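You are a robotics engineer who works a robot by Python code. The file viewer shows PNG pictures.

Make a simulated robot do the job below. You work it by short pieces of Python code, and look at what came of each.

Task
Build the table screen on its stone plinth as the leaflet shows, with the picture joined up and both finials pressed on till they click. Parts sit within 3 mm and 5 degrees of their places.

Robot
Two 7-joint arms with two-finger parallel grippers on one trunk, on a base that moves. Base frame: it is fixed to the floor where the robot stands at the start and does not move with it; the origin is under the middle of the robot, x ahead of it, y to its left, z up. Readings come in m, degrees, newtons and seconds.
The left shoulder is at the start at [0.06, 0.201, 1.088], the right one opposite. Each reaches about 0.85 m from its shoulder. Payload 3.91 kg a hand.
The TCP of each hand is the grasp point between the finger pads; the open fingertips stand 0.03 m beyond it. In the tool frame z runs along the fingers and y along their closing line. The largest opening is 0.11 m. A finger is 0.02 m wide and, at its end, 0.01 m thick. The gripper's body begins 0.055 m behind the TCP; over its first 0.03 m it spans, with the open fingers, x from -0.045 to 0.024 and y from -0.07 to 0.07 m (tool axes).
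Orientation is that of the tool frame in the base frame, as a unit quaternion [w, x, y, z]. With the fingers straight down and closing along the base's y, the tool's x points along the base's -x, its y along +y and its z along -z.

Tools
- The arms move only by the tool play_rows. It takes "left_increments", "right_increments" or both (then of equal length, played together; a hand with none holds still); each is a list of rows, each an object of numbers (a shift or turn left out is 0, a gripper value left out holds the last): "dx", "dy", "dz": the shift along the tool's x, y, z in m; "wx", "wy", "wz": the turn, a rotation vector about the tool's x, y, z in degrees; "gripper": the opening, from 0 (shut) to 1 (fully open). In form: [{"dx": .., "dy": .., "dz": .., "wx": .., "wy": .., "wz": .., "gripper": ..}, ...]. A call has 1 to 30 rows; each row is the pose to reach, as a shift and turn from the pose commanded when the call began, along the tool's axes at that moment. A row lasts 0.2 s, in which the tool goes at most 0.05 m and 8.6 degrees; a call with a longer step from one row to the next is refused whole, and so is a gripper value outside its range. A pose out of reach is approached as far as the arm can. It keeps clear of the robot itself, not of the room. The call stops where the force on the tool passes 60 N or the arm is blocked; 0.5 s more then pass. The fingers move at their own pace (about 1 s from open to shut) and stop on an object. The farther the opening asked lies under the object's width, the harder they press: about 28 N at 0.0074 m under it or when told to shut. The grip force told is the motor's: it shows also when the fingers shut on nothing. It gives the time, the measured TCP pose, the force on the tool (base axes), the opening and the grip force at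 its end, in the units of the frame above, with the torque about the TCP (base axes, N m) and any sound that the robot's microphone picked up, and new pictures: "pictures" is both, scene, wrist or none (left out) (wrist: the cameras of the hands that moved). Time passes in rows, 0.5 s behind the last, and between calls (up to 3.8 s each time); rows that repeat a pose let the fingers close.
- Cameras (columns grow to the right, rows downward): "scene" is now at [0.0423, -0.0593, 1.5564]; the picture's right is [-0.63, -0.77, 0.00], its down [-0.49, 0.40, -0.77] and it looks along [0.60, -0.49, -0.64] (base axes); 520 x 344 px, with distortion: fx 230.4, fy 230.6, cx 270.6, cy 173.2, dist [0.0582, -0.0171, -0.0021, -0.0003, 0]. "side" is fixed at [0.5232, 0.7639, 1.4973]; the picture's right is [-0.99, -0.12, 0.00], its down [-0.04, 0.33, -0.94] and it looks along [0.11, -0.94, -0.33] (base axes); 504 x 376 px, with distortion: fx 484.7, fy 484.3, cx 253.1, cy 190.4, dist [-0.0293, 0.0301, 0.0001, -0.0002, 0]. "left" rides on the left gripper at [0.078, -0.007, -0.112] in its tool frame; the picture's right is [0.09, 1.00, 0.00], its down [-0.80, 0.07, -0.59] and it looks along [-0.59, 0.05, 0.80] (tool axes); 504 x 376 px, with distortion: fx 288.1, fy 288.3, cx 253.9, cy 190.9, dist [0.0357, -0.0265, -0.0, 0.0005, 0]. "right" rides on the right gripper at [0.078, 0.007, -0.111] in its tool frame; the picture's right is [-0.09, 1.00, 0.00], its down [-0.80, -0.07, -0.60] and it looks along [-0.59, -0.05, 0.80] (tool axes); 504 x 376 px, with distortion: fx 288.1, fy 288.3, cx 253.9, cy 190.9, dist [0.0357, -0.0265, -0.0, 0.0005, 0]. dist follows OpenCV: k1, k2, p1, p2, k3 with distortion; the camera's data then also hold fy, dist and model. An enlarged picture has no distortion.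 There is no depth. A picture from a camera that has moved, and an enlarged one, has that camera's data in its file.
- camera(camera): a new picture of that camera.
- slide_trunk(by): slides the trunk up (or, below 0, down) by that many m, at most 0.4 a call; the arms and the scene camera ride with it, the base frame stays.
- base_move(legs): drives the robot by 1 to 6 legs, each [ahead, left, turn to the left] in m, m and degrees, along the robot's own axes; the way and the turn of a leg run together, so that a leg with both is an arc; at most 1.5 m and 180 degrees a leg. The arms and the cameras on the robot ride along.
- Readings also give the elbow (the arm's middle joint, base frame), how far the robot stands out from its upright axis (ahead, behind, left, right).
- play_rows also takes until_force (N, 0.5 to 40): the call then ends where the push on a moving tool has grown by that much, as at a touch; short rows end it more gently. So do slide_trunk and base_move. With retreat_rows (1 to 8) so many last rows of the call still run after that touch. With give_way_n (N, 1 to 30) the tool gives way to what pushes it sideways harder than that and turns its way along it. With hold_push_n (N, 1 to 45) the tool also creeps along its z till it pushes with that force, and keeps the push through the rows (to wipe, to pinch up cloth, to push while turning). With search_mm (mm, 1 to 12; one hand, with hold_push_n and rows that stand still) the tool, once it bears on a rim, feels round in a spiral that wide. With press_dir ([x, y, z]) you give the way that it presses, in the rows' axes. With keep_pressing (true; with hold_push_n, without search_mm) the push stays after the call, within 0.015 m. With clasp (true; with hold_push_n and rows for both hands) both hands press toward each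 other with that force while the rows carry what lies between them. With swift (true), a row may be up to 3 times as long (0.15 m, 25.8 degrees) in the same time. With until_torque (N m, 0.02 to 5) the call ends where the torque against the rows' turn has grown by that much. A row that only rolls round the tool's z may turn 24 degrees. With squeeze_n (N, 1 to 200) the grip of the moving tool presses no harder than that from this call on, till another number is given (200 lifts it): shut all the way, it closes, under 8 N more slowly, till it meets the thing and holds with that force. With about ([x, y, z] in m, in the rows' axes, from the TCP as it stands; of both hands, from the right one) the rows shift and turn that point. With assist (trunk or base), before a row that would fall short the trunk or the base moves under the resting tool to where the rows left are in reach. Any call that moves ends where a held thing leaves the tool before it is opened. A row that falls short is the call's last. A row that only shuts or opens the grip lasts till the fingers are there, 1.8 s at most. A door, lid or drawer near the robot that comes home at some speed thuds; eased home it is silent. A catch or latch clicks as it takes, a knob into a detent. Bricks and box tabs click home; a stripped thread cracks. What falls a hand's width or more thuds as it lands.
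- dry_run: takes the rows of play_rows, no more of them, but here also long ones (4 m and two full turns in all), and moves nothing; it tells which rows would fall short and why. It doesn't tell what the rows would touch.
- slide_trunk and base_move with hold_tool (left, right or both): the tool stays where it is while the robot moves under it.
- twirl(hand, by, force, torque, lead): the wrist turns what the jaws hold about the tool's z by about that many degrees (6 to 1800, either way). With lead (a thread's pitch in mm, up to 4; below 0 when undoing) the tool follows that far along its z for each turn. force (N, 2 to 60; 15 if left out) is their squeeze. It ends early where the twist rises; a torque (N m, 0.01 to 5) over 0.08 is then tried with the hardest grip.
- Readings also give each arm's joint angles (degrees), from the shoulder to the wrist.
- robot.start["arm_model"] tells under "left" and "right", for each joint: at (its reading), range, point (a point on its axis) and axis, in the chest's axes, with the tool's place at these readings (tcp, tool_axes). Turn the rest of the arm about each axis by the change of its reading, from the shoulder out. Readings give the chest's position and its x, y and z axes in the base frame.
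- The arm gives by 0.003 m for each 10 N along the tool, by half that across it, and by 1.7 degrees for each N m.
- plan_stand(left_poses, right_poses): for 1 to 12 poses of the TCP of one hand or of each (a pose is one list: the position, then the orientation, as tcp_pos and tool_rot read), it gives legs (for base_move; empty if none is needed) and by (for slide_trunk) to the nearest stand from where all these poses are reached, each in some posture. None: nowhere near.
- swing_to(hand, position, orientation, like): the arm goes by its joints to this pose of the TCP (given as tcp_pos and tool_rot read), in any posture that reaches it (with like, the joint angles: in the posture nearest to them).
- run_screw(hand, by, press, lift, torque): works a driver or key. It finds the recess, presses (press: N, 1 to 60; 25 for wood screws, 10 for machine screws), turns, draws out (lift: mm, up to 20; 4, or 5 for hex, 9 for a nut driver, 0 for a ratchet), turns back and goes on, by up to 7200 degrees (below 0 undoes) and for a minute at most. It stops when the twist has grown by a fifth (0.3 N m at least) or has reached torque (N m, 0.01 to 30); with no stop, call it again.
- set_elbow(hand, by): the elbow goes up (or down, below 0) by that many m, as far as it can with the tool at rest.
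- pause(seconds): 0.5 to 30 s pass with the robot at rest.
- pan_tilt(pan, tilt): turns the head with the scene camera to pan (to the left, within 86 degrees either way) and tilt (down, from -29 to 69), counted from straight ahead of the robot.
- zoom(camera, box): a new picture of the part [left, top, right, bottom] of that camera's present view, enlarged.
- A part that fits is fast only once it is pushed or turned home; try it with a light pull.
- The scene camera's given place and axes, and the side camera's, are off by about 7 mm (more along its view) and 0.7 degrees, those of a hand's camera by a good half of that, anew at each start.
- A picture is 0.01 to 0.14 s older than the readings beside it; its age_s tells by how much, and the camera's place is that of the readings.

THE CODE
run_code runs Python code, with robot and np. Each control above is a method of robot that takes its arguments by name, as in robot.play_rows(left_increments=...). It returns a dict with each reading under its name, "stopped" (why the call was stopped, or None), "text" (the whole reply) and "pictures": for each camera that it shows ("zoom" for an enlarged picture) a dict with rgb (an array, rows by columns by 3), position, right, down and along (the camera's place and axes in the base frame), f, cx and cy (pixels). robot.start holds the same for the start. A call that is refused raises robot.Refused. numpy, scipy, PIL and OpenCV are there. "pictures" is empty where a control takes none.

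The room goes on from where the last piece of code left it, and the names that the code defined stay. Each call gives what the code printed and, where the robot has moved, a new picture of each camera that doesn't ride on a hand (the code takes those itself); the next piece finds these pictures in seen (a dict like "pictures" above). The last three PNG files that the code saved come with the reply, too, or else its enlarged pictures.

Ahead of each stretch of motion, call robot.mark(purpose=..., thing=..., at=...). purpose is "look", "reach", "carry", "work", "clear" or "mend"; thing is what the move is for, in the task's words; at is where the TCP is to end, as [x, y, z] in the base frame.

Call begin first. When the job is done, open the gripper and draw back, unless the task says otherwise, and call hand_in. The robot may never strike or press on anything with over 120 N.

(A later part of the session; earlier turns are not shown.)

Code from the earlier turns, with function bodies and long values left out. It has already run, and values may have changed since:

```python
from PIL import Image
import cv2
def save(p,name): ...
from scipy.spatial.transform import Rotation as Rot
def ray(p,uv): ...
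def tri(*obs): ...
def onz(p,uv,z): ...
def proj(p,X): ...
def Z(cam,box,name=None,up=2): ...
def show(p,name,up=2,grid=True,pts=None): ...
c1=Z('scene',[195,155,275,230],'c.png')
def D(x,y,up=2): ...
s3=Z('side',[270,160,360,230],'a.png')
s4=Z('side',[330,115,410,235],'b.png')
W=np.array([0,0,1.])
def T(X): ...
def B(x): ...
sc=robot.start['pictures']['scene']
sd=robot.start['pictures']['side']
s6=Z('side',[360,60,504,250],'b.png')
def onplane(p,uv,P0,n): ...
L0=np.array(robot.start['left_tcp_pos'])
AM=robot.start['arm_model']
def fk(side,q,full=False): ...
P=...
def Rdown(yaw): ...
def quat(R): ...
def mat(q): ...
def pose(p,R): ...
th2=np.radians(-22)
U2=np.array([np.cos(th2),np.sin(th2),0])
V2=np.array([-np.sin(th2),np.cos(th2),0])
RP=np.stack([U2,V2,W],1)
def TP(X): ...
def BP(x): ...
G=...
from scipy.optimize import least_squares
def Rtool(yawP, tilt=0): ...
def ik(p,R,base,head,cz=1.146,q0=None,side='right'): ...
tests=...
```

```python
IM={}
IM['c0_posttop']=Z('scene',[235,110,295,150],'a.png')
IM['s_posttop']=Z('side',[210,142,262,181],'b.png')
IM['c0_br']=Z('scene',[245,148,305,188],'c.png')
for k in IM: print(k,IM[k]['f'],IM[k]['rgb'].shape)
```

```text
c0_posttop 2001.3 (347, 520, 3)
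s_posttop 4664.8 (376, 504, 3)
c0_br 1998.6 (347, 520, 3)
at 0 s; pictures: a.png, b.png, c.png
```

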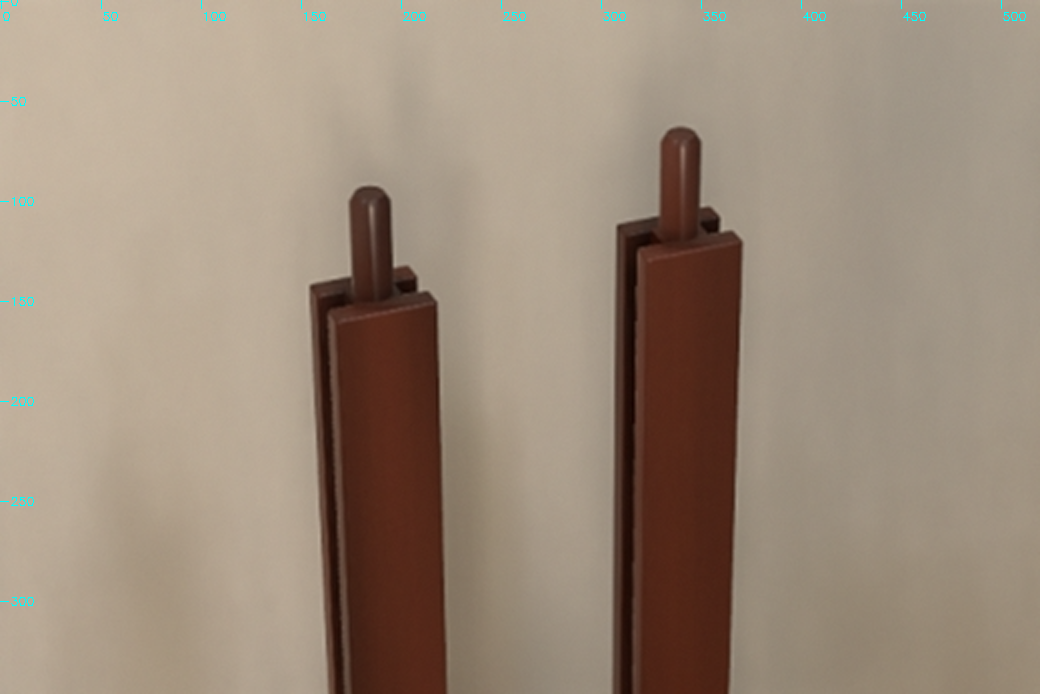

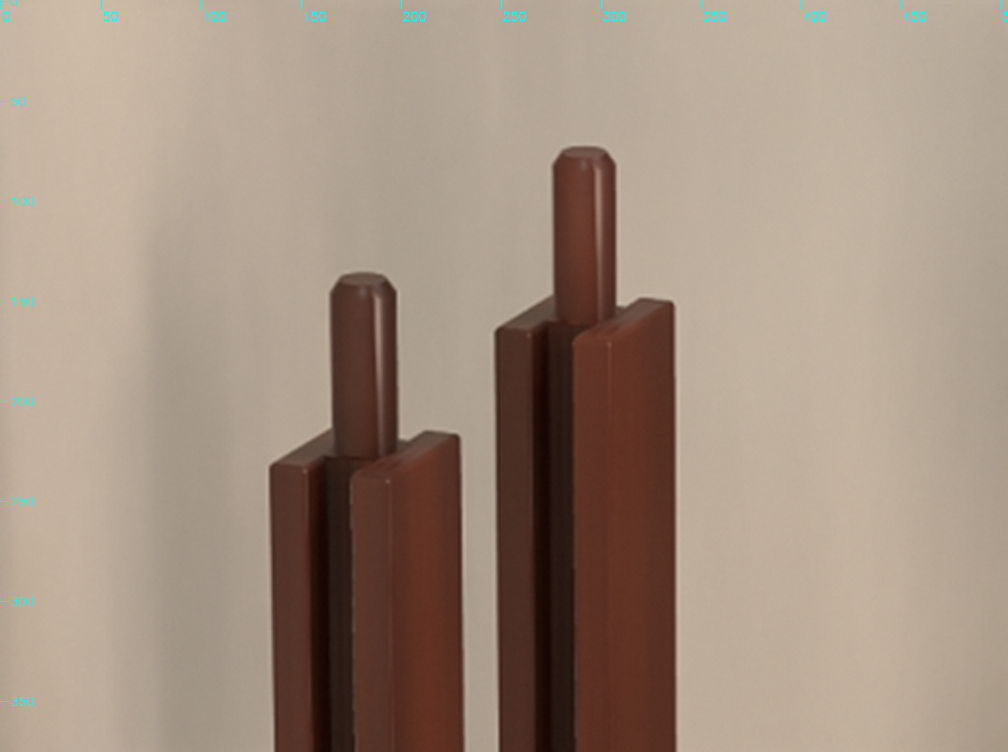

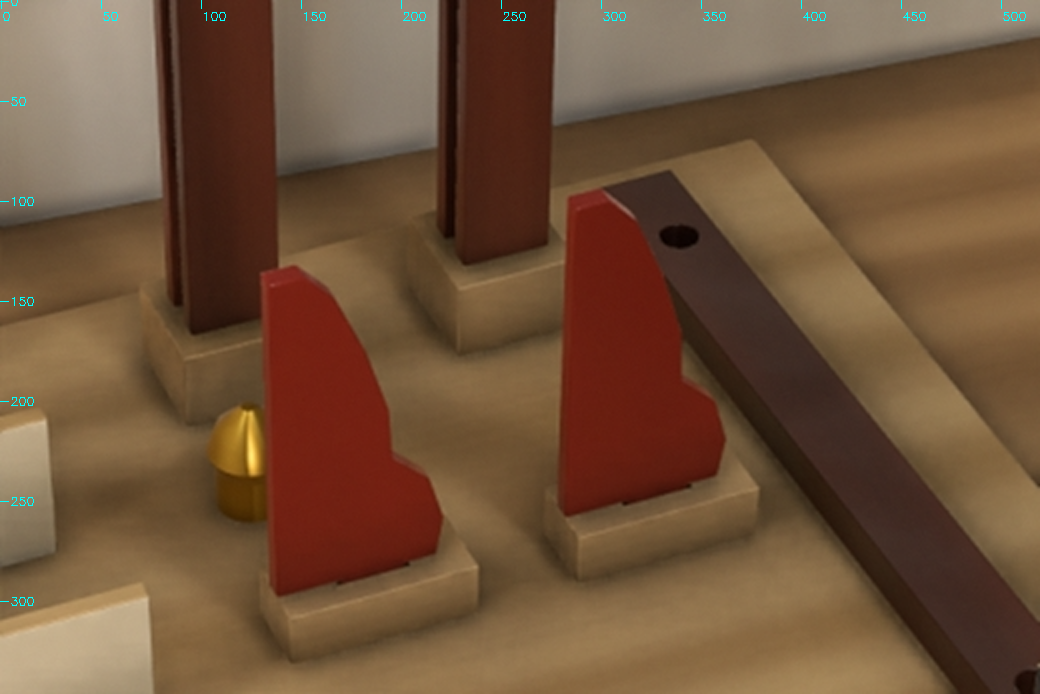

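```python
LAST=dict(robot.start)
def rep(r,full=False):
    global LAST
    LAST=r
    R=mat(r['right_tool_rot'])
    print('t',r['t'],'stop:',r['stopped'],'| P',TP(r['right_tcp_pos']),'F(P)',TP(r['right_force']).round(1),'Tq',TP(r['right_ft_torque']).round(2),'gap',r['right_finger_gap'],'gf',r['right_grip_force'])
    print('   x(P)',TP(R[:,0]),'z(P)',TP(R[:,2]),'q',r['right_joint angles'],'elb',TP(r['right_elbow']).round(3),'chest z',r['chest position'][2])
    known=set(robot.start.keys())
    ex={k:v for k,v in r.items() if k not in known}
    if ex: print('   extra',ex)
    if full: print(r['text'])
tgt=BP([0.18,-0.38,0]);ang=np.radians(38)
d=Rot.from_euler('z',-ang/2).as_matrix()@tgt/(np.sin(ang/2)/(ang/2))
print(d)
robot.mark(purpose='reach',thing='post',at=[float(x) for x in B([0.88,-0.413,1.085])])
r=robot.slide_trunk(by=0.055);rep(r)
r=robot.base_move(legs=[[float(d[0]),float(d[1]),38]]);rep(r,True)
r=robot.pan_tilt(pan=-68,tilt=45);rep(r)
print(TP([*r['robot x, y, heading'][:2],0]))
```

```text
[-0.1156 -0.4124  0.    ]
t 1.3 stop: None | P [ 0.3997 -0.2783  1.2244] F(P) [ 0.6 -0.1 -0.5] Tq [ 0.   -0.01  0.01] gap 0.1101 gf 0.1
   x(P) [-0.9279 -0.3728  0.002 ] z(P) [-0.0026  0.0011 -1.    ] q [34.6, -14.9, 7.2, 102.3, -16.0, 83.3, -26.8] elb [ 0.091 -0.252  1.469] chest z 1.1432
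t 4.0 stop: None | P [ 0.6657 -0.3399  1.2257] F(P) [0.8 0.1 0.2] Tq [-0.01 -0.   -0.01] gap 0.1101 gf 0.1
   x(P) [-0.488  -0.8728  0.0012] z(P) [-0.0028  0.0002 -1.    ] q [34.6, -14.9, 7.3, 102.2, -16.0, 83.4, -26.8] elb [ 0.408 -0.515  1.467] chest z 1.1431
t: 4.0
left_tcp_pos: [0.3238, -0.1809, 1.2501]
left_tool_rot: [-0.001, -0.332, 0.943, 0.0]
left_force: [-0.5, -0.1, 0.4]
left_ft_torque: [0.0, -0.01, 0.03]
left_finger_gap: 0.1103
left_grip_force: 0.1
left_joint angles: [-46.3, 23.8, -4.0, 82.4, -13.1, 87.8, 44.6]
left_elbow: [0.0109, -0.1465, 1.4689]
right_tcp_pos: [0.4899, -0.5645, 1.2257]
right_tool_rot: [-0.001, -0.332, 0.943, 0.001]
right_force: [0.8, -0.2, 0.2]
right_ft_torque: [-0.01, 0.0, -0.01]
right_finger_gap: 0.1101
right_grip_force: 0.1
right_joint angles: [34.6, -14.9, 7.3, 102.2, -16.0, 83.4, -26.8]
right_elbow: [0.1858, -0.6302, 1.4674]
trunk travel left (down, up): [-0.587, 0.003]
robot x, y, heading: [0.0303, -0.4164, 38.8]
stands out: [0.431, 0.287, 0.299, 0.477]
chest position: [0.0294, -0.4136, 1.1431]
chest axes: [[0.7792, 0.6267, -0.001], [-0.6267, 0.7792, 0.0003], [0.0009, 0.0004, 1.0]]
head pan, tilt: [-39.4, 39.5]
t 5.3 stop: None | P [ 0.6671 -0.3393  1.2248] F(P) [ 0.2 -0.1  0.3] Tq [ 0.04  0.01 -0.02] gap 0.1101 gf 0.1
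   x(P) [-0.488  -0.8728  0.0012] z(P) [-0.0028  0.0002 -1.    ] q [34.6, -14.8, 7.2, 102.2, -16.0, 83.4, -26.8] elb [ 0.409 -0.511  1.465] chest z 1.1431
[ 0.1839 -0.3747  0.    ]
at 5 s; pictures: scene, side
```

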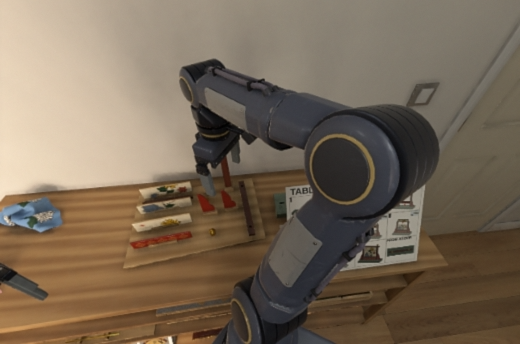

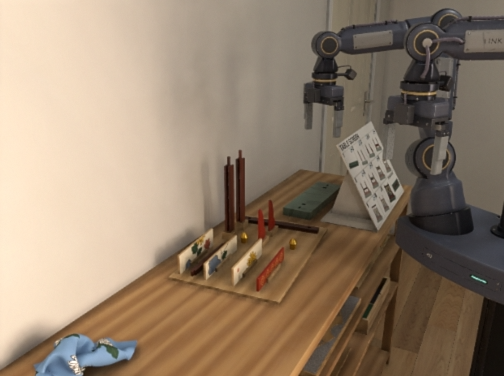

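```python
p=Z('side',[332,118,408,180]);p2=Z('side',[345,170,421,232])
pl=Z('side',[330,115,410,235])
# rectify the leaflet
TLp,TRp,BLp=D(293,190),D(510,39),D(552,733)
BL=onz(s4,BLp,0.862);TR=tri((s4,TRp),(sc,(437,121)))[0];TL=onz(s4,TLp,TR[2]);print(TP(BL),TP(TR),TP(TL))
def rect(ps,O,ex,ey,w,h):
    xs,ys=np.meshgrid(np.linspace(0,1,w),np.linspace(0,1,h));X=O+xs[...,None]*ex+ys[...,None]*ey
    out=np.zeros((h,w,3),np.uint8)
    for p in ps:
        uv=proj(p,X.reshape(-1,3)).reshape(h,w,2).astype(np.float32);im=np.asarray(p['rgb']).astype(np.uint8)
        m=(uv[...,0]>1)&(uv[...,0]<im.shape[1]-2)&(uv[...,1]>1)&(uv[...,1]<im.shape[0]-2)
        out[m]=cv2.remap(im,uv[...,0],uv[...,1],cv2.INTER_CUBIC)[m]
    return out
Image.fromarray(rect([pl,p,p2],TL,(TR-TL)*1.03,BL-TL,1200,900)).save('a.png')
r=robot.camera(camera='right');show(r['pictures']['right'],'b.png');IM['w0']=r['pictures']['right']
Z('side',[360,150,504,300],'c.png');
```

```text
[ 0.5279 -0.5106  0.862 ] [ 0.6861 -0.9274  1.121 ] [ 0.686  -0.5258  1.121 ]
at 5 s; pictures: a.png, b.png, c.png
```

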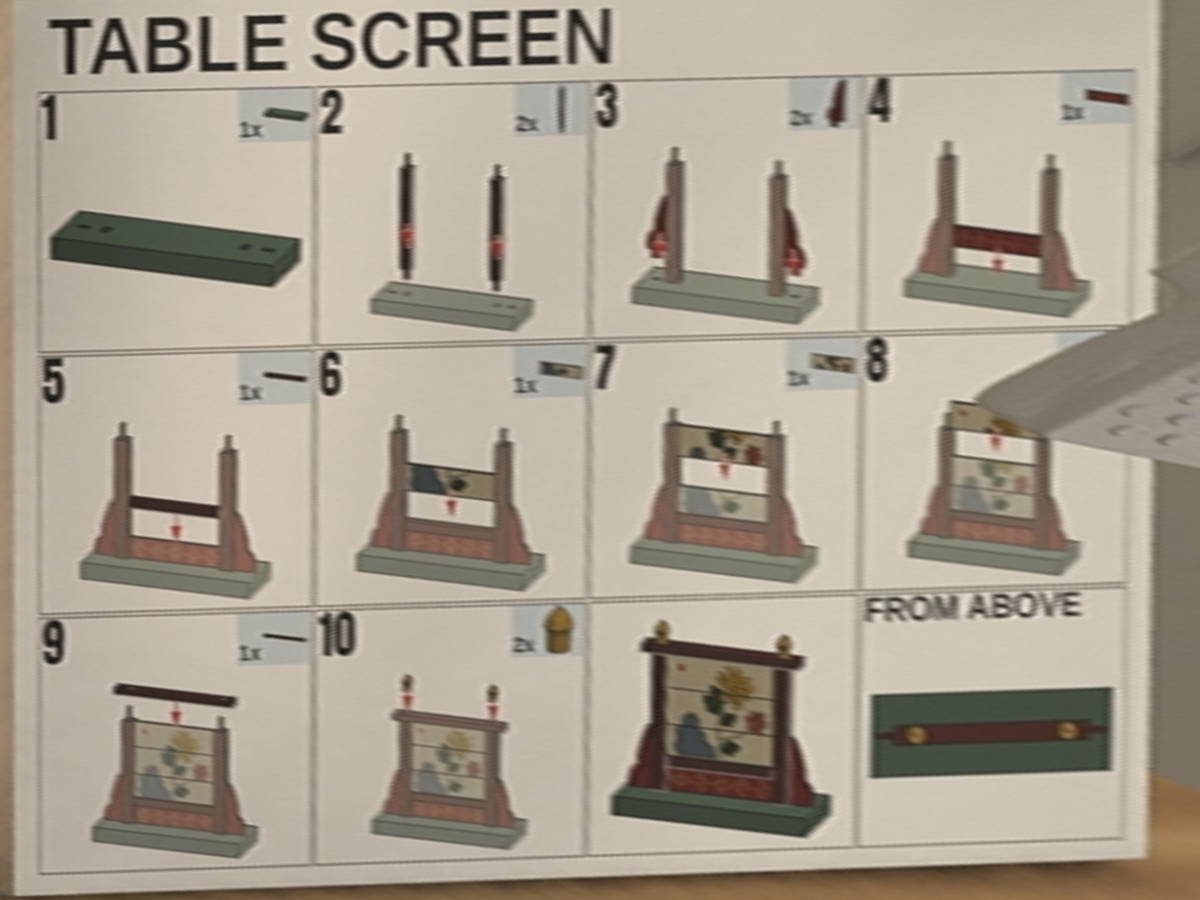

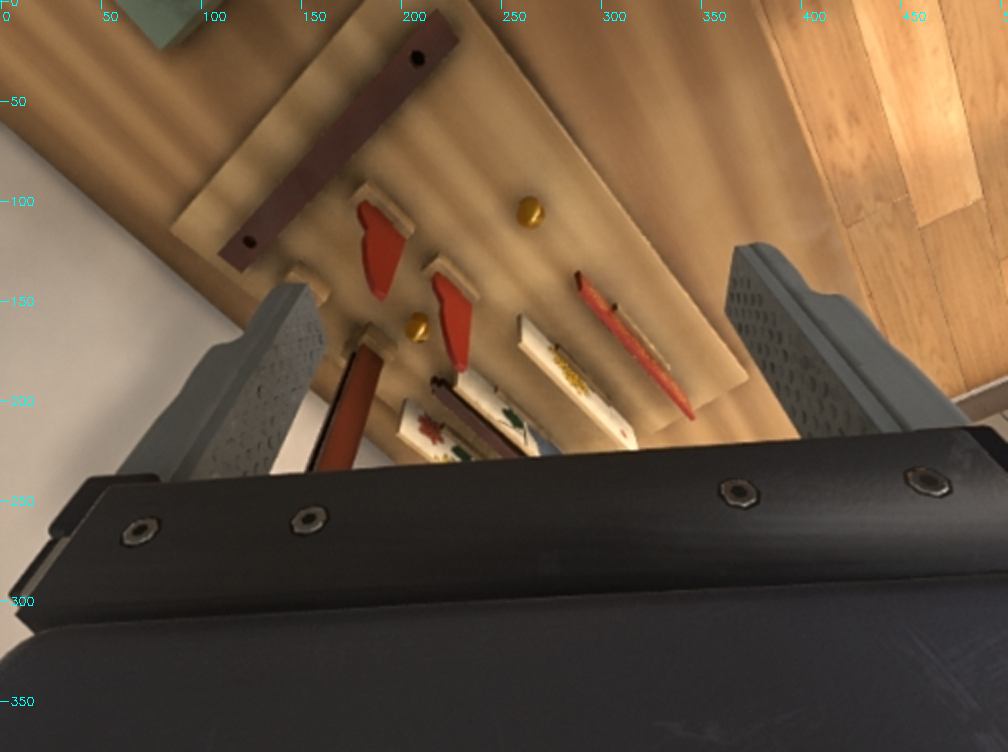

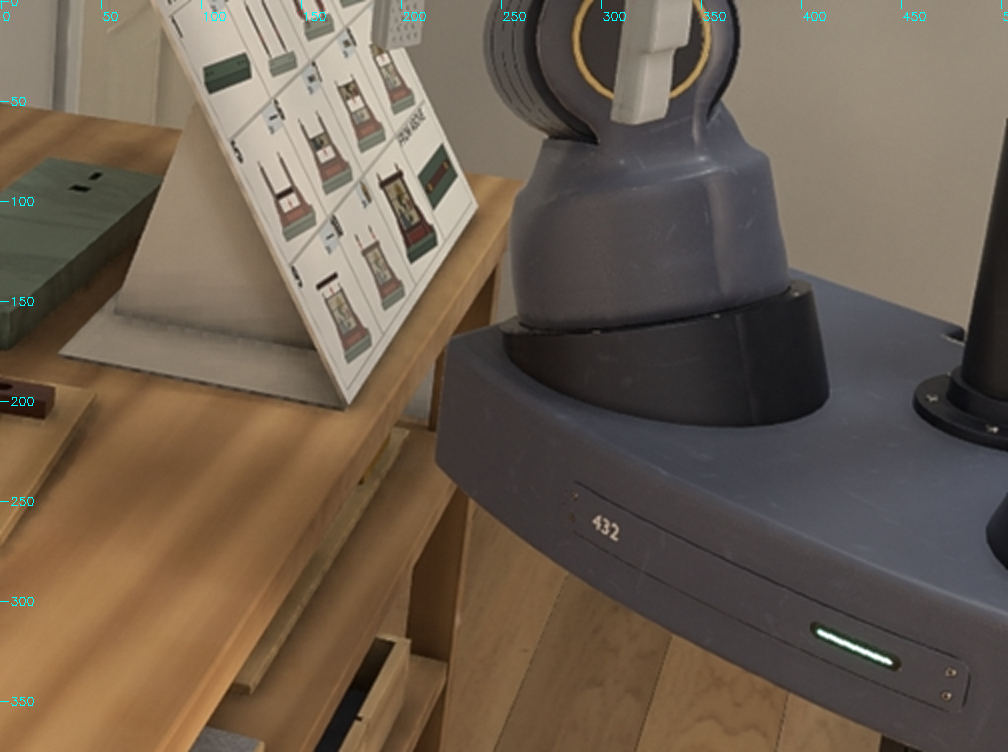

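```python
PT={k:B(v) for k,v in {
'holeB':[0.8735,-0.4667,0.8775],'holeF':[0.6755,-0.4667,0.8775],'fin1':[0.6783,-0.3333,0.8992],'fin2':[0.8263,-0.3176,0.8987],
'tray_fl':[0.6203,-0.0545,0.8653],'tray_bl':[0.924,-0.0551,0.865],'tray_br':[0.924,-0.508,0.865],'tray_fr':[0.62,-0.508,0.865],
'apronTL':[0.6801,-0.0763,0.903],'apronTR':[0.6803,-0.2617,0.902],'topTL':[0.747,-0.0763,0.916],'topTR':[0.7467,-0.2621,0.9164],
'botTL':[0.826,-0.0769,0.9123],'botTR':[0.8251,-0.2628,0.9112],'midTL':[0.9018,-0.0766,0.9199],'midTR':[0.902,-0.2636,0.9194],
'peg1':[0.8795,-0.3323,1.1195],'peg2':[0.8798,-0.4129,1.1195]}.items()}
for n,uv in [('pl_bl',D(161,509)),('pl_fl',D(452,565)),('pl_br',D(537,230)),('m1',D(380,474)),('m2',D(604,297)),('b1',D(338,507)),('b2',D(637,270))]:
    PT[n]=onz(s3,uv,0.886)
MOS={}
def mosaic(view,cam,names,fname,zoom=4,half=60,up=2,cols=4,P=None):
    full=robot.camera(camera=cam)['pictures'][cam];H,Wd=full['rgb'].shape[:2]
    fc=corr(full,cam) if 'corr' in globals() else full
    tiles=[];S=2*half*up
    for n in names:
        X=(P or PT)[n];u,v=proj(fc,X)[0]
        if not(0<u<Wd and 0<v<H): continue
        w=Wd/zoom;h=H/zoom;l=min(max(u-w/2,0),Wd-w);t=min(max(v-h/2,0),H-h)
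        p=Z(cam,[l,t,l+w,t+h]);pc=corr(p,cam) if 'corr' in globals() else p
        uu,vv=proj(pc,X)[0];x0=int(round(uu))-half;y0=int(round(vv))-half
        im=cv2.copyMakeBorder(np.asarray(p['rgb']).astype(np.uint8),200,200,200,200,cv2.BORDER_CONSTANT)[y0+200:y0+200+2*half,x0+200:x0+200+2*half]
        im=cv2.resize(im,(S,S),interpolation=cv2.INTER_CUBIC);im=(255*(im/255.)**0.75).astype(np.uint8)
        tiles.append((n,p,x0,y0,im,((uu-x0+.5)*up-.5,(vv-y0+.5)*up-.5)))
    rows=(len(tiles)+cols-1)//cols;M=np.zeros((rows*S,cols*S,3),np.uint8);info={}
    for i,(n,p,x0,y0,im,c) in enumerate(tiles):
        ox,oy=(i%cols)*S,(i//cols)*S;cx,cy=int(round(c[0])),int(round(c[1]))
        for dx,dy in((1,0),(-1,0),(0,1),(0,-1)): cv2.line(im,(cx+4*dx,cy+4*dy),(cx+10*dx,cy+10*dy),(0,255,0),1)
        cv2.putText(im,f'{n} ({ox+cx},{oy+cy})',(3,13),0,0.45,(0,255,255),1);cv2.rectangle(im,(0,0),(S-1,S-1),(0,0,0),1)
        M[oy:oy+S,ox:ox+S]=im;info[n]=(p,x0,y0,ox,oy,up)
    Image.fromarray(M).save(fname);MOS[view]=dict(cam=cam,info=info,full=full)
OBS=[]
def click(view,**kw):
    m=MOS[view]
    for n,(x,y) in kw.items():
        p,x0,y0,ox,oy,up=m['info'][n]
        uv=((x-ox+.5)/up-.5+x0,(y-oy+.5)/up-.5+y0)
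        addobs(view.split('#')[0],m['cam'],n,p,uv)
def addobs(view,cam,n,p,uv,w=1.0):
    o,d=ray(p,uv);Rc=np.stack([p['right'],p['down'],p['along']],1)
    OBS[:]=[ob for ob in OBS if not(ob['view']==view and ob['n']==n)]
    OBS.append(dict(view=view,cam=cam,n=n,o=o,Rc=Rc,dc=np.linalg.solve(Rc,d),w=w))
mosaic('w0','right',['holeB','holeF','fin1','fin2','tray_fl','tray_br','apronTL','apronTR','topTR','botTR','midTR','pl_bl'],'a.png')
mosaic('side','side',['holeB','holeF','fin1','fin2','tray_fl','tray_bl','tray_fr','apronTL','apronTR','topTL','topTR','botTL','botTR','midTL','midTR','pl_bl'],'b.png',zoom=6,half=40,up=3)
mosaic('c1','scene',['holeB','holeF','fin1','tray_fl','tray_bl','tray_fr','tray_br','apronTL','apronTR','topTL','topTR','botTL','botTR','midTL','midTR','pl_bl'],'c.png',zoom=6,half=40,up=3)
```

```text
at 5 s; pictures: a.png, b.png, c.png
```

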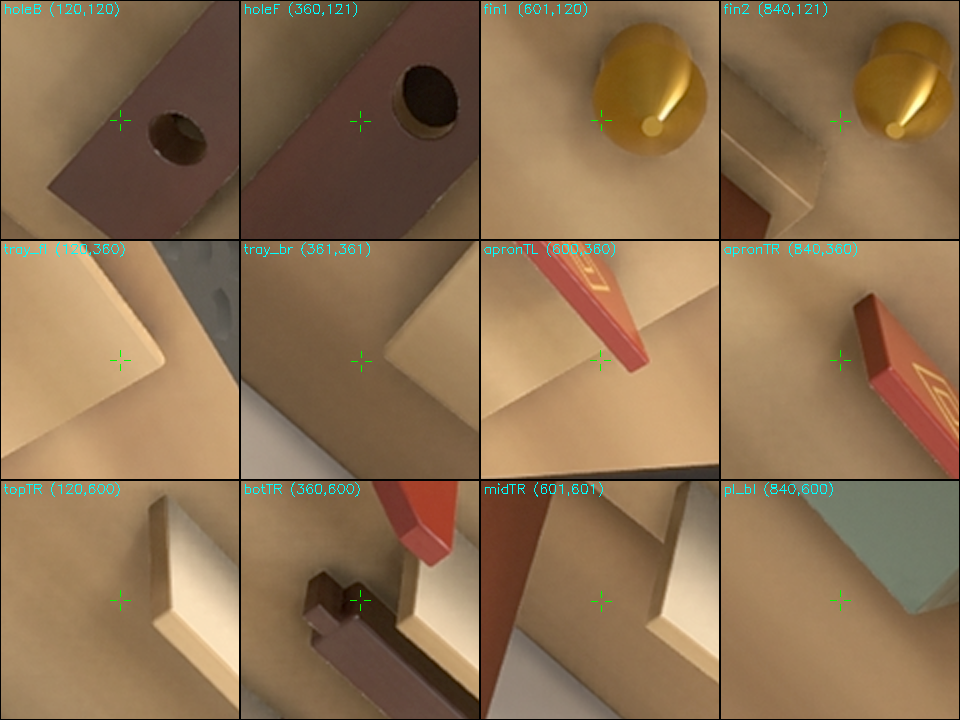

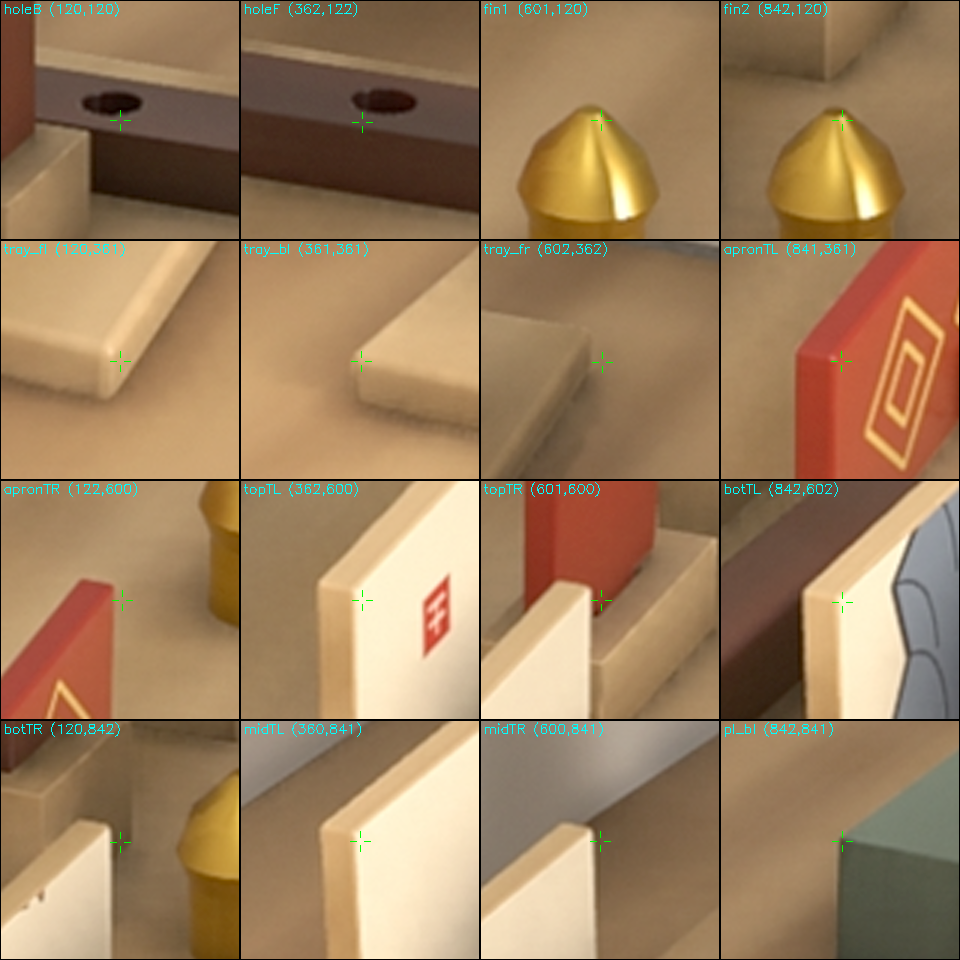

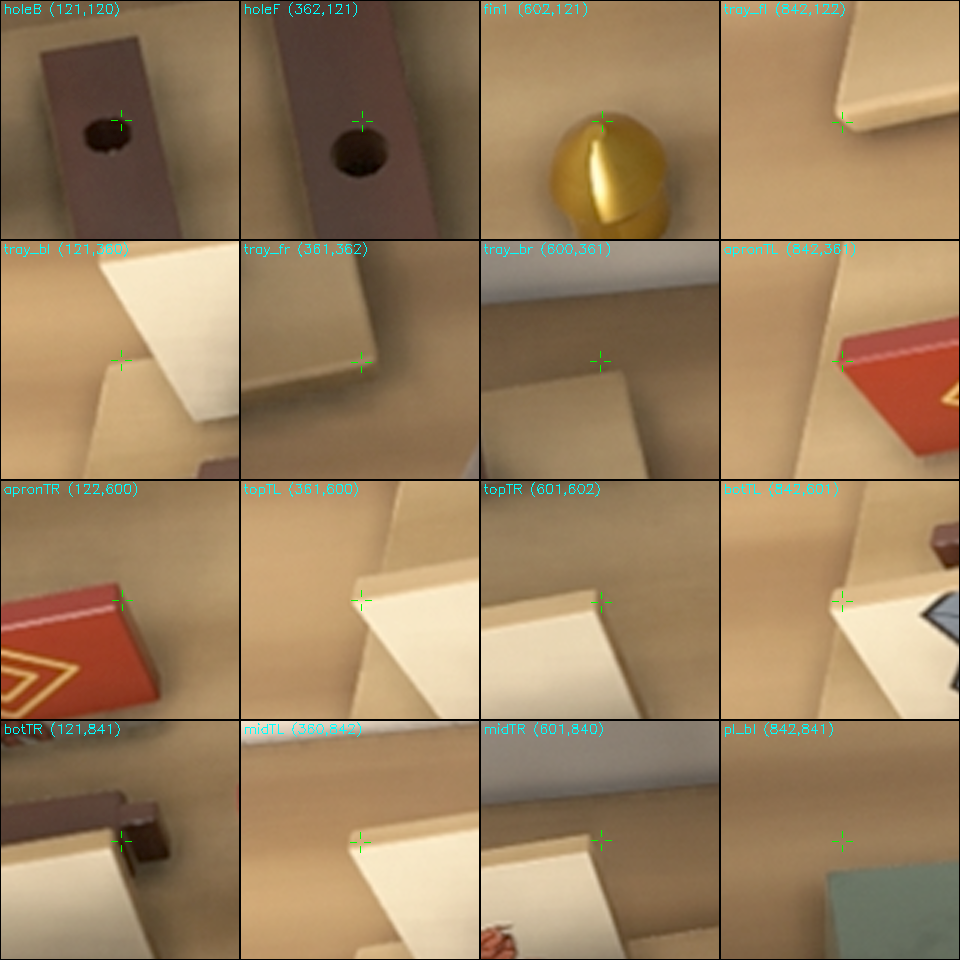

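```python
click('w0',holeB=(178,139),holeF=(425,102),fin1=(652,126),fin2=(895,130),tray_fl=(165,361),tray_br=(383,353),apronTL=(640,367),apronTR=(879,374),topTR=(162,616),botTR=(404,620),midTR=(653,620),pl_bl=(912,615))
click('side',holeB=(112,103),holeF=(384,101),fin1=(590,108),fin2=(835,110),tray_fl=(109,349),tray_bl=(354,361),tray_fr=(590,328),apronTL=(815,356),apronTR=(98,582),topTL=(336,585),topTR=(576,583),botTL=(820,594),botTR=(96,823),midTL=(338,829),midTR=(578,825),pl_bl=(838,836))
click('c1',holeB=(108,134),holeF=(360,152),fin1=(596,131),tray_fl=(835,114),tray_bl=(107,365),tray_fr=(375,353),tray_br=(624,370),apronTL=(840,352),apronTR=(120,594),topTL=(354,590),topTR=(596,600),botTL=(832,600),botTR=(113,837),midTL=(350,841),midTR=(589,843),pl_bl=(825,873))
for n,xy in dict(tray_fl=(309,680),tray_bl=(179,217),fin1=(896,337),fin2=(743,151),holeB=(974,61),apronTL=(315,491),apronTR=(742,368),topTL=(276,360),topTR=(689,249),botTL=(243,252),botTR=(635,156),midTL=(209,144),midTR=(586,53)).items(): addobs('c0','scene',n,c1,D(*xy))
addobs('c0','scene','peg1',IM['c0_posttop'],D(369,191));addobs('c0','scene','peg2',IM['c0_posttop'],D(680,132))
addobs('side','side','peg1',IM['s_posttop'],D(362,278));addobs('side','side','peg2',IM['s_posttop'],D(584,152))
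p=IM['w0'];Rt=mat(LAST['right_tool_rot'])
print(Rt.T@(p['position']-np.array(LAST['right_tcp_pos'])));print(Rt.T@np.stack([p['right'],p['down'],p['along']],1))
IM['fL']=Z('right',[85,125,195,207]);IM['fR']=Z('right',[335,108,445,190])
def bright(p,g=0.6):
    q=dict(p);q['rgb']=(255*(np.asarray(p['rgb'])/255.)**g).astype(np.uint8);return q
tp=np.array(LAST['right_tcp_pos'])
fp=[tp+Rt@np.array([x,s*y,z]) for s in(-1,1) for x,y,z in[(.01,.055,.03),(-.01,.055,.03),(.01,.065,.03),(.01,.055,0),(-.01,.055,0)]]
show(bright(IM['fL']),'a.png',pts=fp);show(bright(IM['fR']),'b.png',pts=fp)
W0=(tp,Rt)
mosaic('side#2','side',['pl_fl','pl_br','m1','m2','b1','b2'],'c.png',zoom=6,half=40,up=4,cols=3)
```

```text
[ 0.08    0.0075 -0.113 ]
[[-0.0866 -0.8009 -0.5924]
 [ 0.9963 -0.0683 -0.0531]
 [ 0.002  -0.5949  0.8038]]
at 5 s; pictures: a.png, b.png, c.png
```

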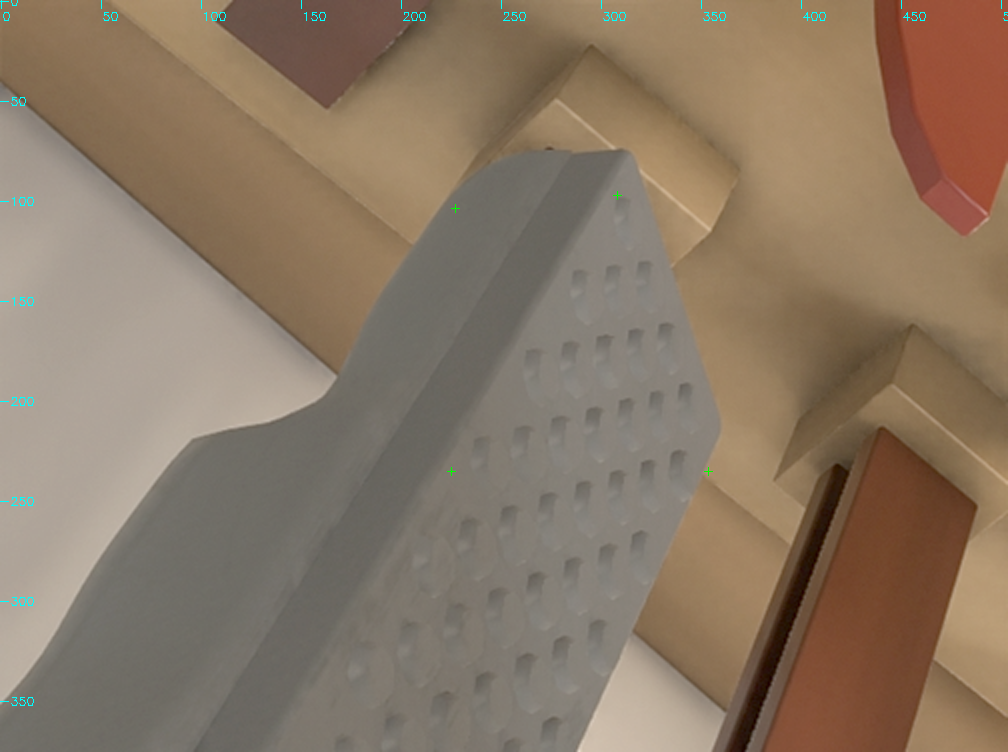

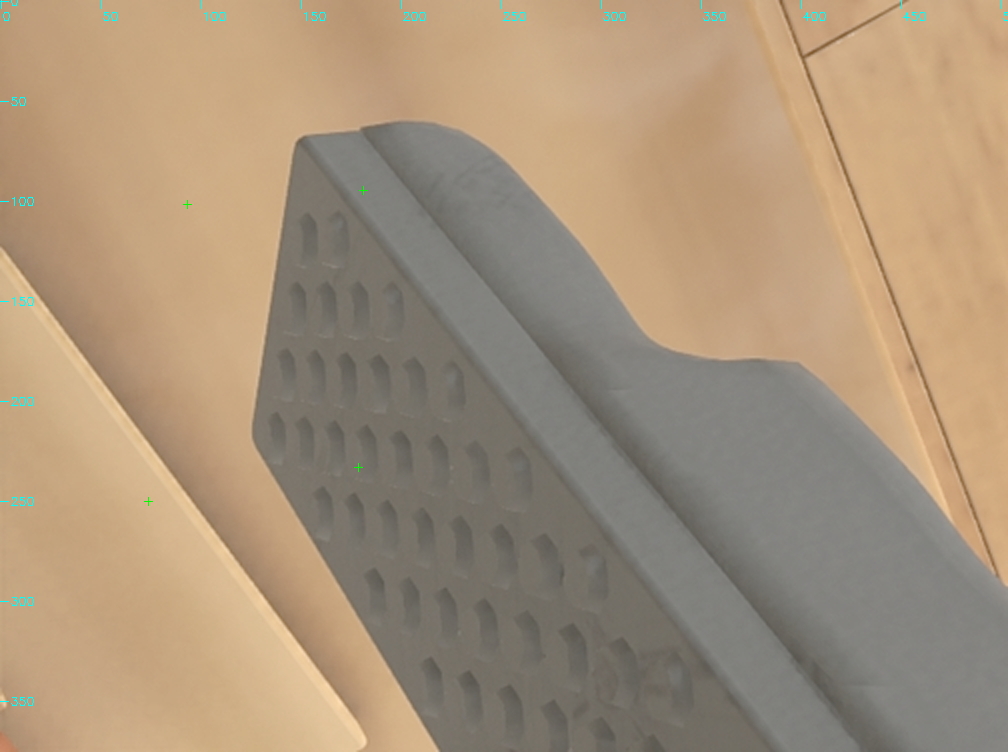

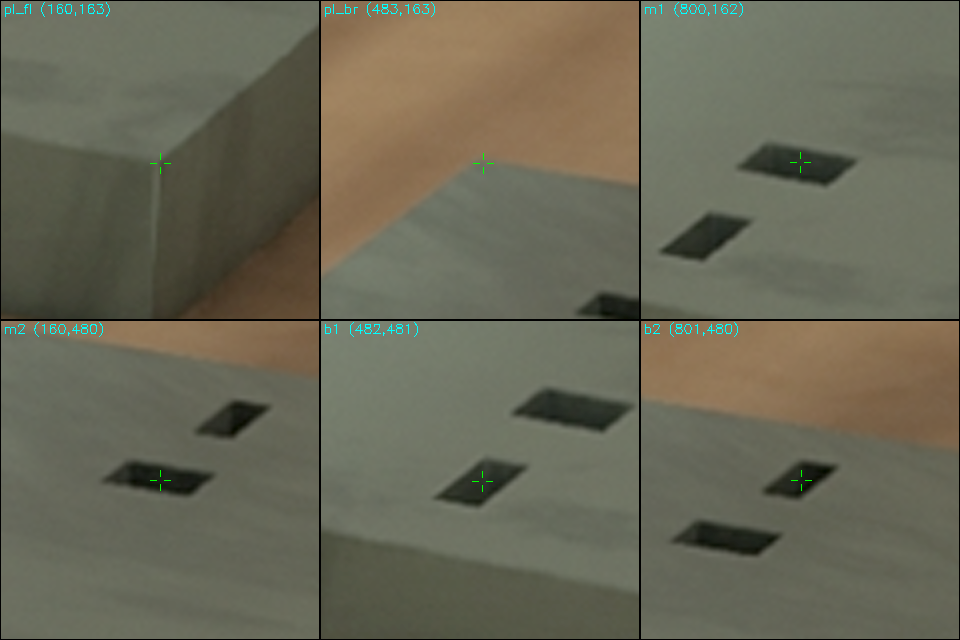

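```python
click('side#2',pl_fl=(158,163),pl_br=(480,158),m1=(797,164),m2=(159,479),b1=(481,483),b2=(800,480))
r=robot.camera(camera='right');print(r.keys(),r['text']);print(r['pictures']['right']['position'],IM['w0']['position'],IM['fL']['position'],IM['fR']['position'],IM['fL']['right'],IM['w0']['right'])
print(robot.camera(camera='side')['pictures']['side']['position'],sd['position'])
# nominal mount
nomR=np.array([[-0.0872,-0.8006,-0.5928],[0.9962,-0.0700,-0.0519],[0.0,-0.5951,0.8037]]);nomR=Rot.from_matrix(nomR).as_matrix();nomp=np.array([0.0783,0.0069,-0.1113])
def dcam(p,uv):
    o,d=ray(p,uv);return np.linalg.solve(np.stack([p['right'],p['down'],p['along']],1),d)
FING=[(dcam(IM['fL'],D(629,148)),[.01,-.055,.03]),(dcam(IM['fL'],D(724,428)),[-.01,-.055,.03]),(dcam(IM['fR'],D(297,135)),[.01,.055,.03]),(dcam(IM['fR'],D(251,437)),[-.01,.055,.03])]
TOOL={'w0':W0}
CAL={'side':np.zeros(6),'scene':np.zeros(6),'right':np.zeros(6)}
VN={}
def campose(cam,o,Rc,cal,vn=None,tool=None):
    if cam=='right':
        tp,Rt=tool
        if vn is not None: tp=tp+vn[:3];Rt=Rot.from_rotvec(vn[3:]).as_matrix()@Rt
        o=tp+Rt@nomp;Rc=Rt@nomR
    elif vn is not None:
        o=o+vn[:3];Rc=Rot.from_rotvec(vn[3:]).as_matrix()@Rc
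    return o+Rc@cal[:3],Rc@Rot.from_rotvec(cal[3:]).as_matrix()
LEVEL=[['holeB','holeF'],['fin1','fin2'],['tray_fl','tray_bl','tray_fr','tray_br'],['apronTL','apronTR'],['topTL','topTR'],['botTL','botTR'],['midTL','midTR'],['peg1','peg2'],['pl_bl','pl_fl','pl_br','m1','m2','b1','b2']]
def bundle(verbose=True):
    names=sorted({o['n'] for o in OBS});views=sorted({o['view'] for o in OBS if o['cam']!='side'});cams=['side','scene','right']
    x0=np.r_[np.concatenate([CAL[c] for c in cams]),np.concatenate([VN.get(v,np.zeros(6)) for v in views]),np.concatenate([PT[n] for n in names])]
    def un(x):
        return {c:x[6*i:6*i+6] for i,c in enumerate(cams)},{v:x[18+6*i:24+6*i] for i,v in enumerate(views)},{n:x[18+6*len(views)+3*i:][:3] for i,n in enumerate(names)}
    P0={n:PT[n].copy() for n in names}
    def f(x):
        C,Vn,P=un(x);res=[];cache={}
        for ob in OBS:
            if ob['view'] not in cache: cache[ob['view']]=campose(ob['cam'],ob['o'],ob['Rc'],C[ob['cam']],Vn.get(ob['view']),TOOL.get(ob['view']))
            o,Rc=cache[ob['view']];c=Rc.T@(P[ob['n']]-o)
            res+=list((c[:2]-ob['dc'][:2]/ob['dc'][2]*c[2])/(0.0002+0.0002*c[2])*ob['w']*(0.5 if ob['n'].startswith('tray') else 1))
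        o,Rc=campose('right',None,None,C['right'],None,(np.zeros(3),np.eye(3)))
        for d,X in FING:
            c=Rc.T@(np.array(X)-o);res+=list((c[:2]-d[:2]/d[2]*c[2])/0.0003)
        for c in cams: res+=list(C[c]/(np.array([.004,.004,.006,.007,.007,.007])*(0.6 if c=='right' else 1)))
        for v in views: res+=list(Vn[v]/(np.array([.0005]*3+[.002]*3) if v in TOOL else np.array([.001]*3+[.002]*3)))
        for L in LEVEL:
            L=[n for n in L if n in P];z=np.array([P[n][2] for n in L]);res+=list((z-z.mean())/0.0002) if len(L)>1 else []
        for n in names: res+=list((P[n]-P0[n])/0.2)
        return np.array(res)
    s=least_squares(f,x0,x_scale=0.001,loss='soft_l1',f_scale=2.0)
    C,Vn,P=un(s.x);CAL.update(C);VN.update(Vn);PT.update(P)
    e=s.fun[:2*len(OBS)].reshape(-1,2)
    if verbose:
        print('rms',np.sqrt((e**2).mean()),'fing',s.fun[2*len(OBS):][:2*len(FING)].round(1))
        for ob,ee in zip(OBS,e):
            if np.abs(ee).max()>2.2: print('  out',ob['view'],ob['n'],ee.round(1))
        for c in cams: print(c,(C[c][:3]*1000).round(1),np.degrees(C[c][3:]).round(2))
        for v in views: print(v,(Vn[v][:3]*1000).round(1),np.degrees(Vn[v][3:]).round(2))
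bundle()
for n in PT: print(n,'T',T(PT[n]),'P',TP(PT[n]))
```

```text
dict_keys(['stopped', 'text', 'taken', 'pictures']) taken
[ 0.4246 -0.6089  1.3379] [ 0.4246 -0.6089  1.3379] [ 0.4246 -0.6089  1.3379] [ 0.4246 -0.6089  1.3379] [-0.5566  0.8308  0.0004] [-0.5566  0.8308  0.0004]
[0.5232 0.7639 1.4973] [0.5232 0.7639 1.4973]
rms 0.44405714547428715 fing [ 0.1 -1.6  0.3  0.7 -0.1 -0.7 -0.4  2. ]
side [-1.   3.   1.6] [-0.13 -0.01 -0.05]
scene [-8.5 -5.7 -1.8] [-0.26 -0.08 -0.62]
right [-2.9  1.2  5.1] [-0.2  -0.13  0.12]
c0 [ 0.1 -0.   0.2] [0.   0.06 0.06]
c1 [0.2 0.2 0.1] [-0.01 -0.03 -0.03]
w0 [-0.1 -0.1 -0. ] [-0.01 -0.03  0.02]
holeB T [ 0.8707 -0.4536  0.8796] P [ 0.9121 -0.3633  0.8796]
holeF T [ 0.6703 -0.4577  0.8796] P [ 0.7131 -0.3876  0.8796]
fin1 T [ 0.678  -0.3237  0.899 ] P [ 0.7073 -0.2535  0.899 ]
fin2 T [ 0.8238 -0.3063  0.899 ] P [ 0.8506 -0.2215  0.899 ]
tray_fl T [ 0.6196 -0.0461  0.866 ] P [0.6211 0.0168 0.866 ]
tray_bl T [ 0.919  -0.0437  0.866 ] P [0.9187 0.0494 0.866 ]
tray_br T [ 0.9216 -0.5029  0.866 ] P [ 0.9677 -0.4072  0.866 ]
tray_fr T [ 0.6235 -0.5042  0.866 ] P [ 0.6712 -0.4386  0.866 ]
apronTL T [ 0.6812 -0.067   0.9025] P [0.6845 0.0022 0.9025]
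apronTR T [ 0.6823 -0.2528  0.9025] P [ 0.7043 -0.1825  0.9025]
topTL T [ 0.7473 -0.0664  0.917 ] P [0.7502 0.0094 0.917 ]
topTR T [ 0.7481 -0.2522  0.9169] P [ 0.7698 -0.1754  0.9169]
botTL T [ 0.8247 -0.0661  0.9129] P [0.8272 0.0176 0.9129]
botTR T [ 0.8254 -0.2519  0.9128] P [ 0.8467 -0.1672  0.9128]
midTL T [ 0.8994 -0.0653  0.921 ] P [0.9014 0.0259 0.921 ]
midTR T [ 0.9005 -0.2514  0.921 ] P [ 0.9213 -0.1591  0.921 ]
peg1 T [ 0.8755 -0.3179  1.121 ] P [ 0.9031 -0.2278  1.121 ]
peg2 T [ 0.8759 -0.3977  1.121 ] P [ 0.9116 -0.3071  1.121 ]
pl_bl T [ 0.7976 -0.5723  0.8852] P [ 0.8513 -0.4887  0.8852]
pl_fl T [ 0.6982 -0.5616  0.8852] P [ 0.7514 -0.4882  0.8852]
pl_br T [ 0.7642 -0.8884  0.8852] P [ 0.85   -0.8067  0.8852]
m1 T [ 0.7419 -0.6263  0.8852] P [ 0.8014 -0.5481  0.8852]
m2 T [ 0.7211 -0.8239  0.8852] P [ 0.8006 -0.7468  0.8852]
b1 T [ 0.7451 -0.5934  0.8852] P [ 0.8013 -0.5151  0.8852]
b2 T [ 0.7178 -0.8565  0.8852] P [ 0.8007 -0.7796  0.8852]
at 5 s; pictures: none, as the robot has not moved
```

```python
def orth(M):
    u,_,vt=np.linalg.svd(M);return u@vt
def tool_of(p):
    Rc=orth(np.stack([p['right'],p['down'],p['along']],1));Rt=Rc@nomR.T
    return np.array(p['position'])-Rt@nomp,Rt
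def corr(p,cam):
    Rc=orth(np.stack([p['right'],p['down'],p['along']],1));c=CAL[cam]
    o=np.array(p['position'])+Rc@c[:3];Rn=Rc@Rot.from_rotvec(c[3:]).as_matrix()
    q=dict(p);q.update(position=o,right=Rn[:,0],down=Rn[:,1],along=Rn[:,2]);return q
def now(): return tool_of(robot.camera(camera='right')['pictures']['right'])
TOOL['w0']=tool_of(IM['w0'])
CMD=list(now());GR=1.0;DIFF=[]
def rowof(p,R,g):
    d=CMD[1].T@(p-CMD[0]);w=np.degrees(Rot.from_matrix(CMD[1].T@R).as_rotvec())
    o=dict(dx=float(d[0]),dy=float(d[1]),dz=float(d[2]),wx=float(w[0]),wy=float(w[1]),wz=float(w[2]))
    if g is not None:o['gripper']=float(np.clip(g,0,1))
    return o
from scipy.spatial.transform import Slerp
def plan(wps,v=0.04,w=7.5,blend=0.03):
    # wps: list of (p,R); corners are rounded by 'blend' m; returns poses, one a row
    Ps=[CMD[0]]+[np.array(x[0],float) for x in wps];Rs=[CMD[1]]+[x[1] for x in wps]
    L=[np.linalg.norm(Ps[i+1]-Ps[i]) for i in range(len(wps))]
    A=[np.degrees(Rot.from_matrix(Rs[i].T@Rs[i+1]).magnitude()) for i in range(len(wps))]
    dur=np.array([max(l/v,a/w,1e-3) for l,a in zip(L,A)]);Ts=np.r_[0,np.cumsum(dur)]
    sl=Slerp(Ts,Rot.from_matrix(np.array(Rs)));Pa=np.array(Ps)
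    lin=lambda t:np.array([np.interp(t,Ts,Pa[:,k]) for k in range(3)])
    def pos(t):
        for i in range(1,len(wps)):
            a=dur[i-1]*min(0.45,blend/max(L[i-1],1e-6));b=dur[i]*min(0.45,blend/max(L[i],1e-6))
            if Ts[i]-a<t<Ts[i]+b:
                s=0.5*(t-Ts[i]+a)/a if t<Ts[i] else 0.5+0.5*(t-Ts[i])/b
                return (1-s)**2*lin(Ts[i]-a)+2*s*(1-s)*Pa[i]+s*s*lin(Ts[i]+b)
        return lin(t)
    Tt=Ts[-1];n=1
    while True:
        sp=np.array([min(1,0.35*(i+1),0.3*(n-i)) for i in range(n)])
        if sp.sum()>=Tt:break
        n+=1
    ts=np.minimum(np.cumsum(sp)/sp.sum()*Tt,Tt)
    return [(pos(t),sl(t).as_matrix()) for t in ts]
def after(r,end,quiet=False):
    global LAST
    LAST=r;p,R=now();DIFF.append(np.r_[R.T@(np.array(r['right_tcp_pos'])-p),Rot.from_matrix(R.T@mat(r['right_tool_rot'])).as_rotvec()])
    if not quiet: rep(r)
    if end is not None: print('   cam-based P',TP(p),' minus aim mm',(TP(p-end[0])*1000).round(1),'deg',np.degrees(TP(Rot.from_matrix(R@end[1].T).as_rotvec())).round(2))
    return p,R
def go(wps,g=None,gspan=(0,1),v=0.04,w=7.5,blend=0.03,dry=False,**kw):
    global GR
    ps=plan(wps,v,w,blend);n=len(ps)
    gs=[None]*n if g is None else [GR+(g-GR)*np.clip(((i+1)/n-gspan[0])/(gspan[1]-gspan[0]),0,1) for i in range(n)]
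    if dry:
        k=max(1,(n+29)//30);print(n,'rows',robot.dry_run(right_increments=[rowof(p,R,None) for p,R in ps[::-1][::k][::-1]])['text']);return
    for i in range(0,n,30):
        r=robot.play_rows(right_increments=[rowof(p,R,gg) for (p,R),gg in zip(ps[i:i+30],gs[i:i+30])],**kw)
        end=ps[i:i+30][-1];CMD[:]=end
        if r['stopped']: break
    if g is not None: GR=g
    p,R=after(r,end)
    if r['stopped']: CMD[0]=p
    return r
def grip(g,**kw):
    global GR
    r=robot.play_rows(right_increments=[{'gripper':float(g)}],**kw);GR=g;after(r,CMD);return r
def mark(purpose,thing,at): robot.mark(purpose=purpose,thing=thing,at=[float(x) for x in at])
bundle()
YT=6.1
Rp=Rtool(90+YT)
g2=PT['peg2'].copy();g2[2]=1.08;print(TP(g2))
h=g2+[0,0,0.085]
go([(h,Rp)],dry=True)
mark('reach','post',g2)
r=go([(h,Rp)],g=0.42)
```

```text
rms 0.44333852068672935 fing [ 0.1 -1.5  0.3  0.9 -0.1 -0.9 -0.4  1.9]
side [0.1 2.  1. ] [-0.1   0.   -0.04]
scene [-7.1 -6.1 -3.8] [-0.24 -0.07 -0.62]
right [-3.   1.1  5.1] [-0.23 -0.09  0.17]
c0 [ 0.1 -0.   0.2] [-0.    0.06  0.06]
c1 [0.1 0.2 0.1] [-0.01 -0.03 -0.03]
w0 [-0.1 -0.1 -0. ] [ 0.01 -0.02  0.  ]
[ 0.9108 -0.3084  1.08  ]
9 rows every row is in reach
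t 8.1 stop: None | P [ 0.9107 -0.3095  1.1651] F(P) [-0.   0.5  0.4] Tq [ 0.   -0.01 -0.02] gap 0.0457 gf 0.1
   x(P) [ 0.1072 -0.9942  0.002 ] z(P) [-0.0038 -0.0024 -1.    ] q [41.3, 27.2, 1.2, 53.2, -15.7, 86.4, -76.5] elb [ 0.617 -0.415  1.392] chest z 1.1433
   extra {"right joints allow a turn about the tool's z of": [260.0, -100.0]}
   cam-based P [ 0.9105 -0.31    1.1636]  minus aim mm [-0.4 -1.6 -1.4] deg [0.02 0.13 0.03]
at 8 s; pictures: scene, side
```

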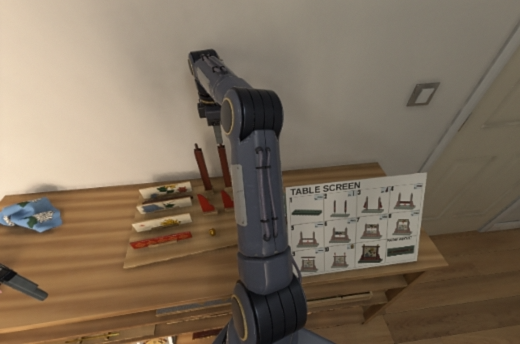

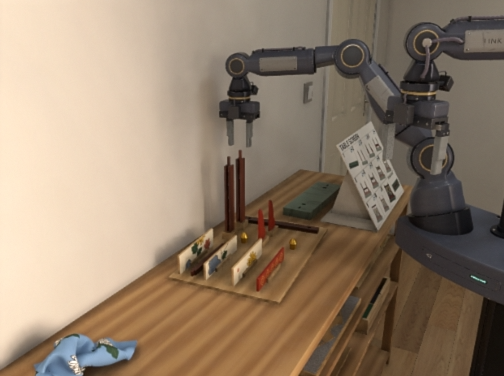

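```python
Z('scene',[285,180,365,235],'a.png');Z('scene',[350,175,430,232],'b.png');Z('scene',[295,215,420,280],'c.png');
```

```text
at 8 s; pictures: a.png, b.png, c.png
```

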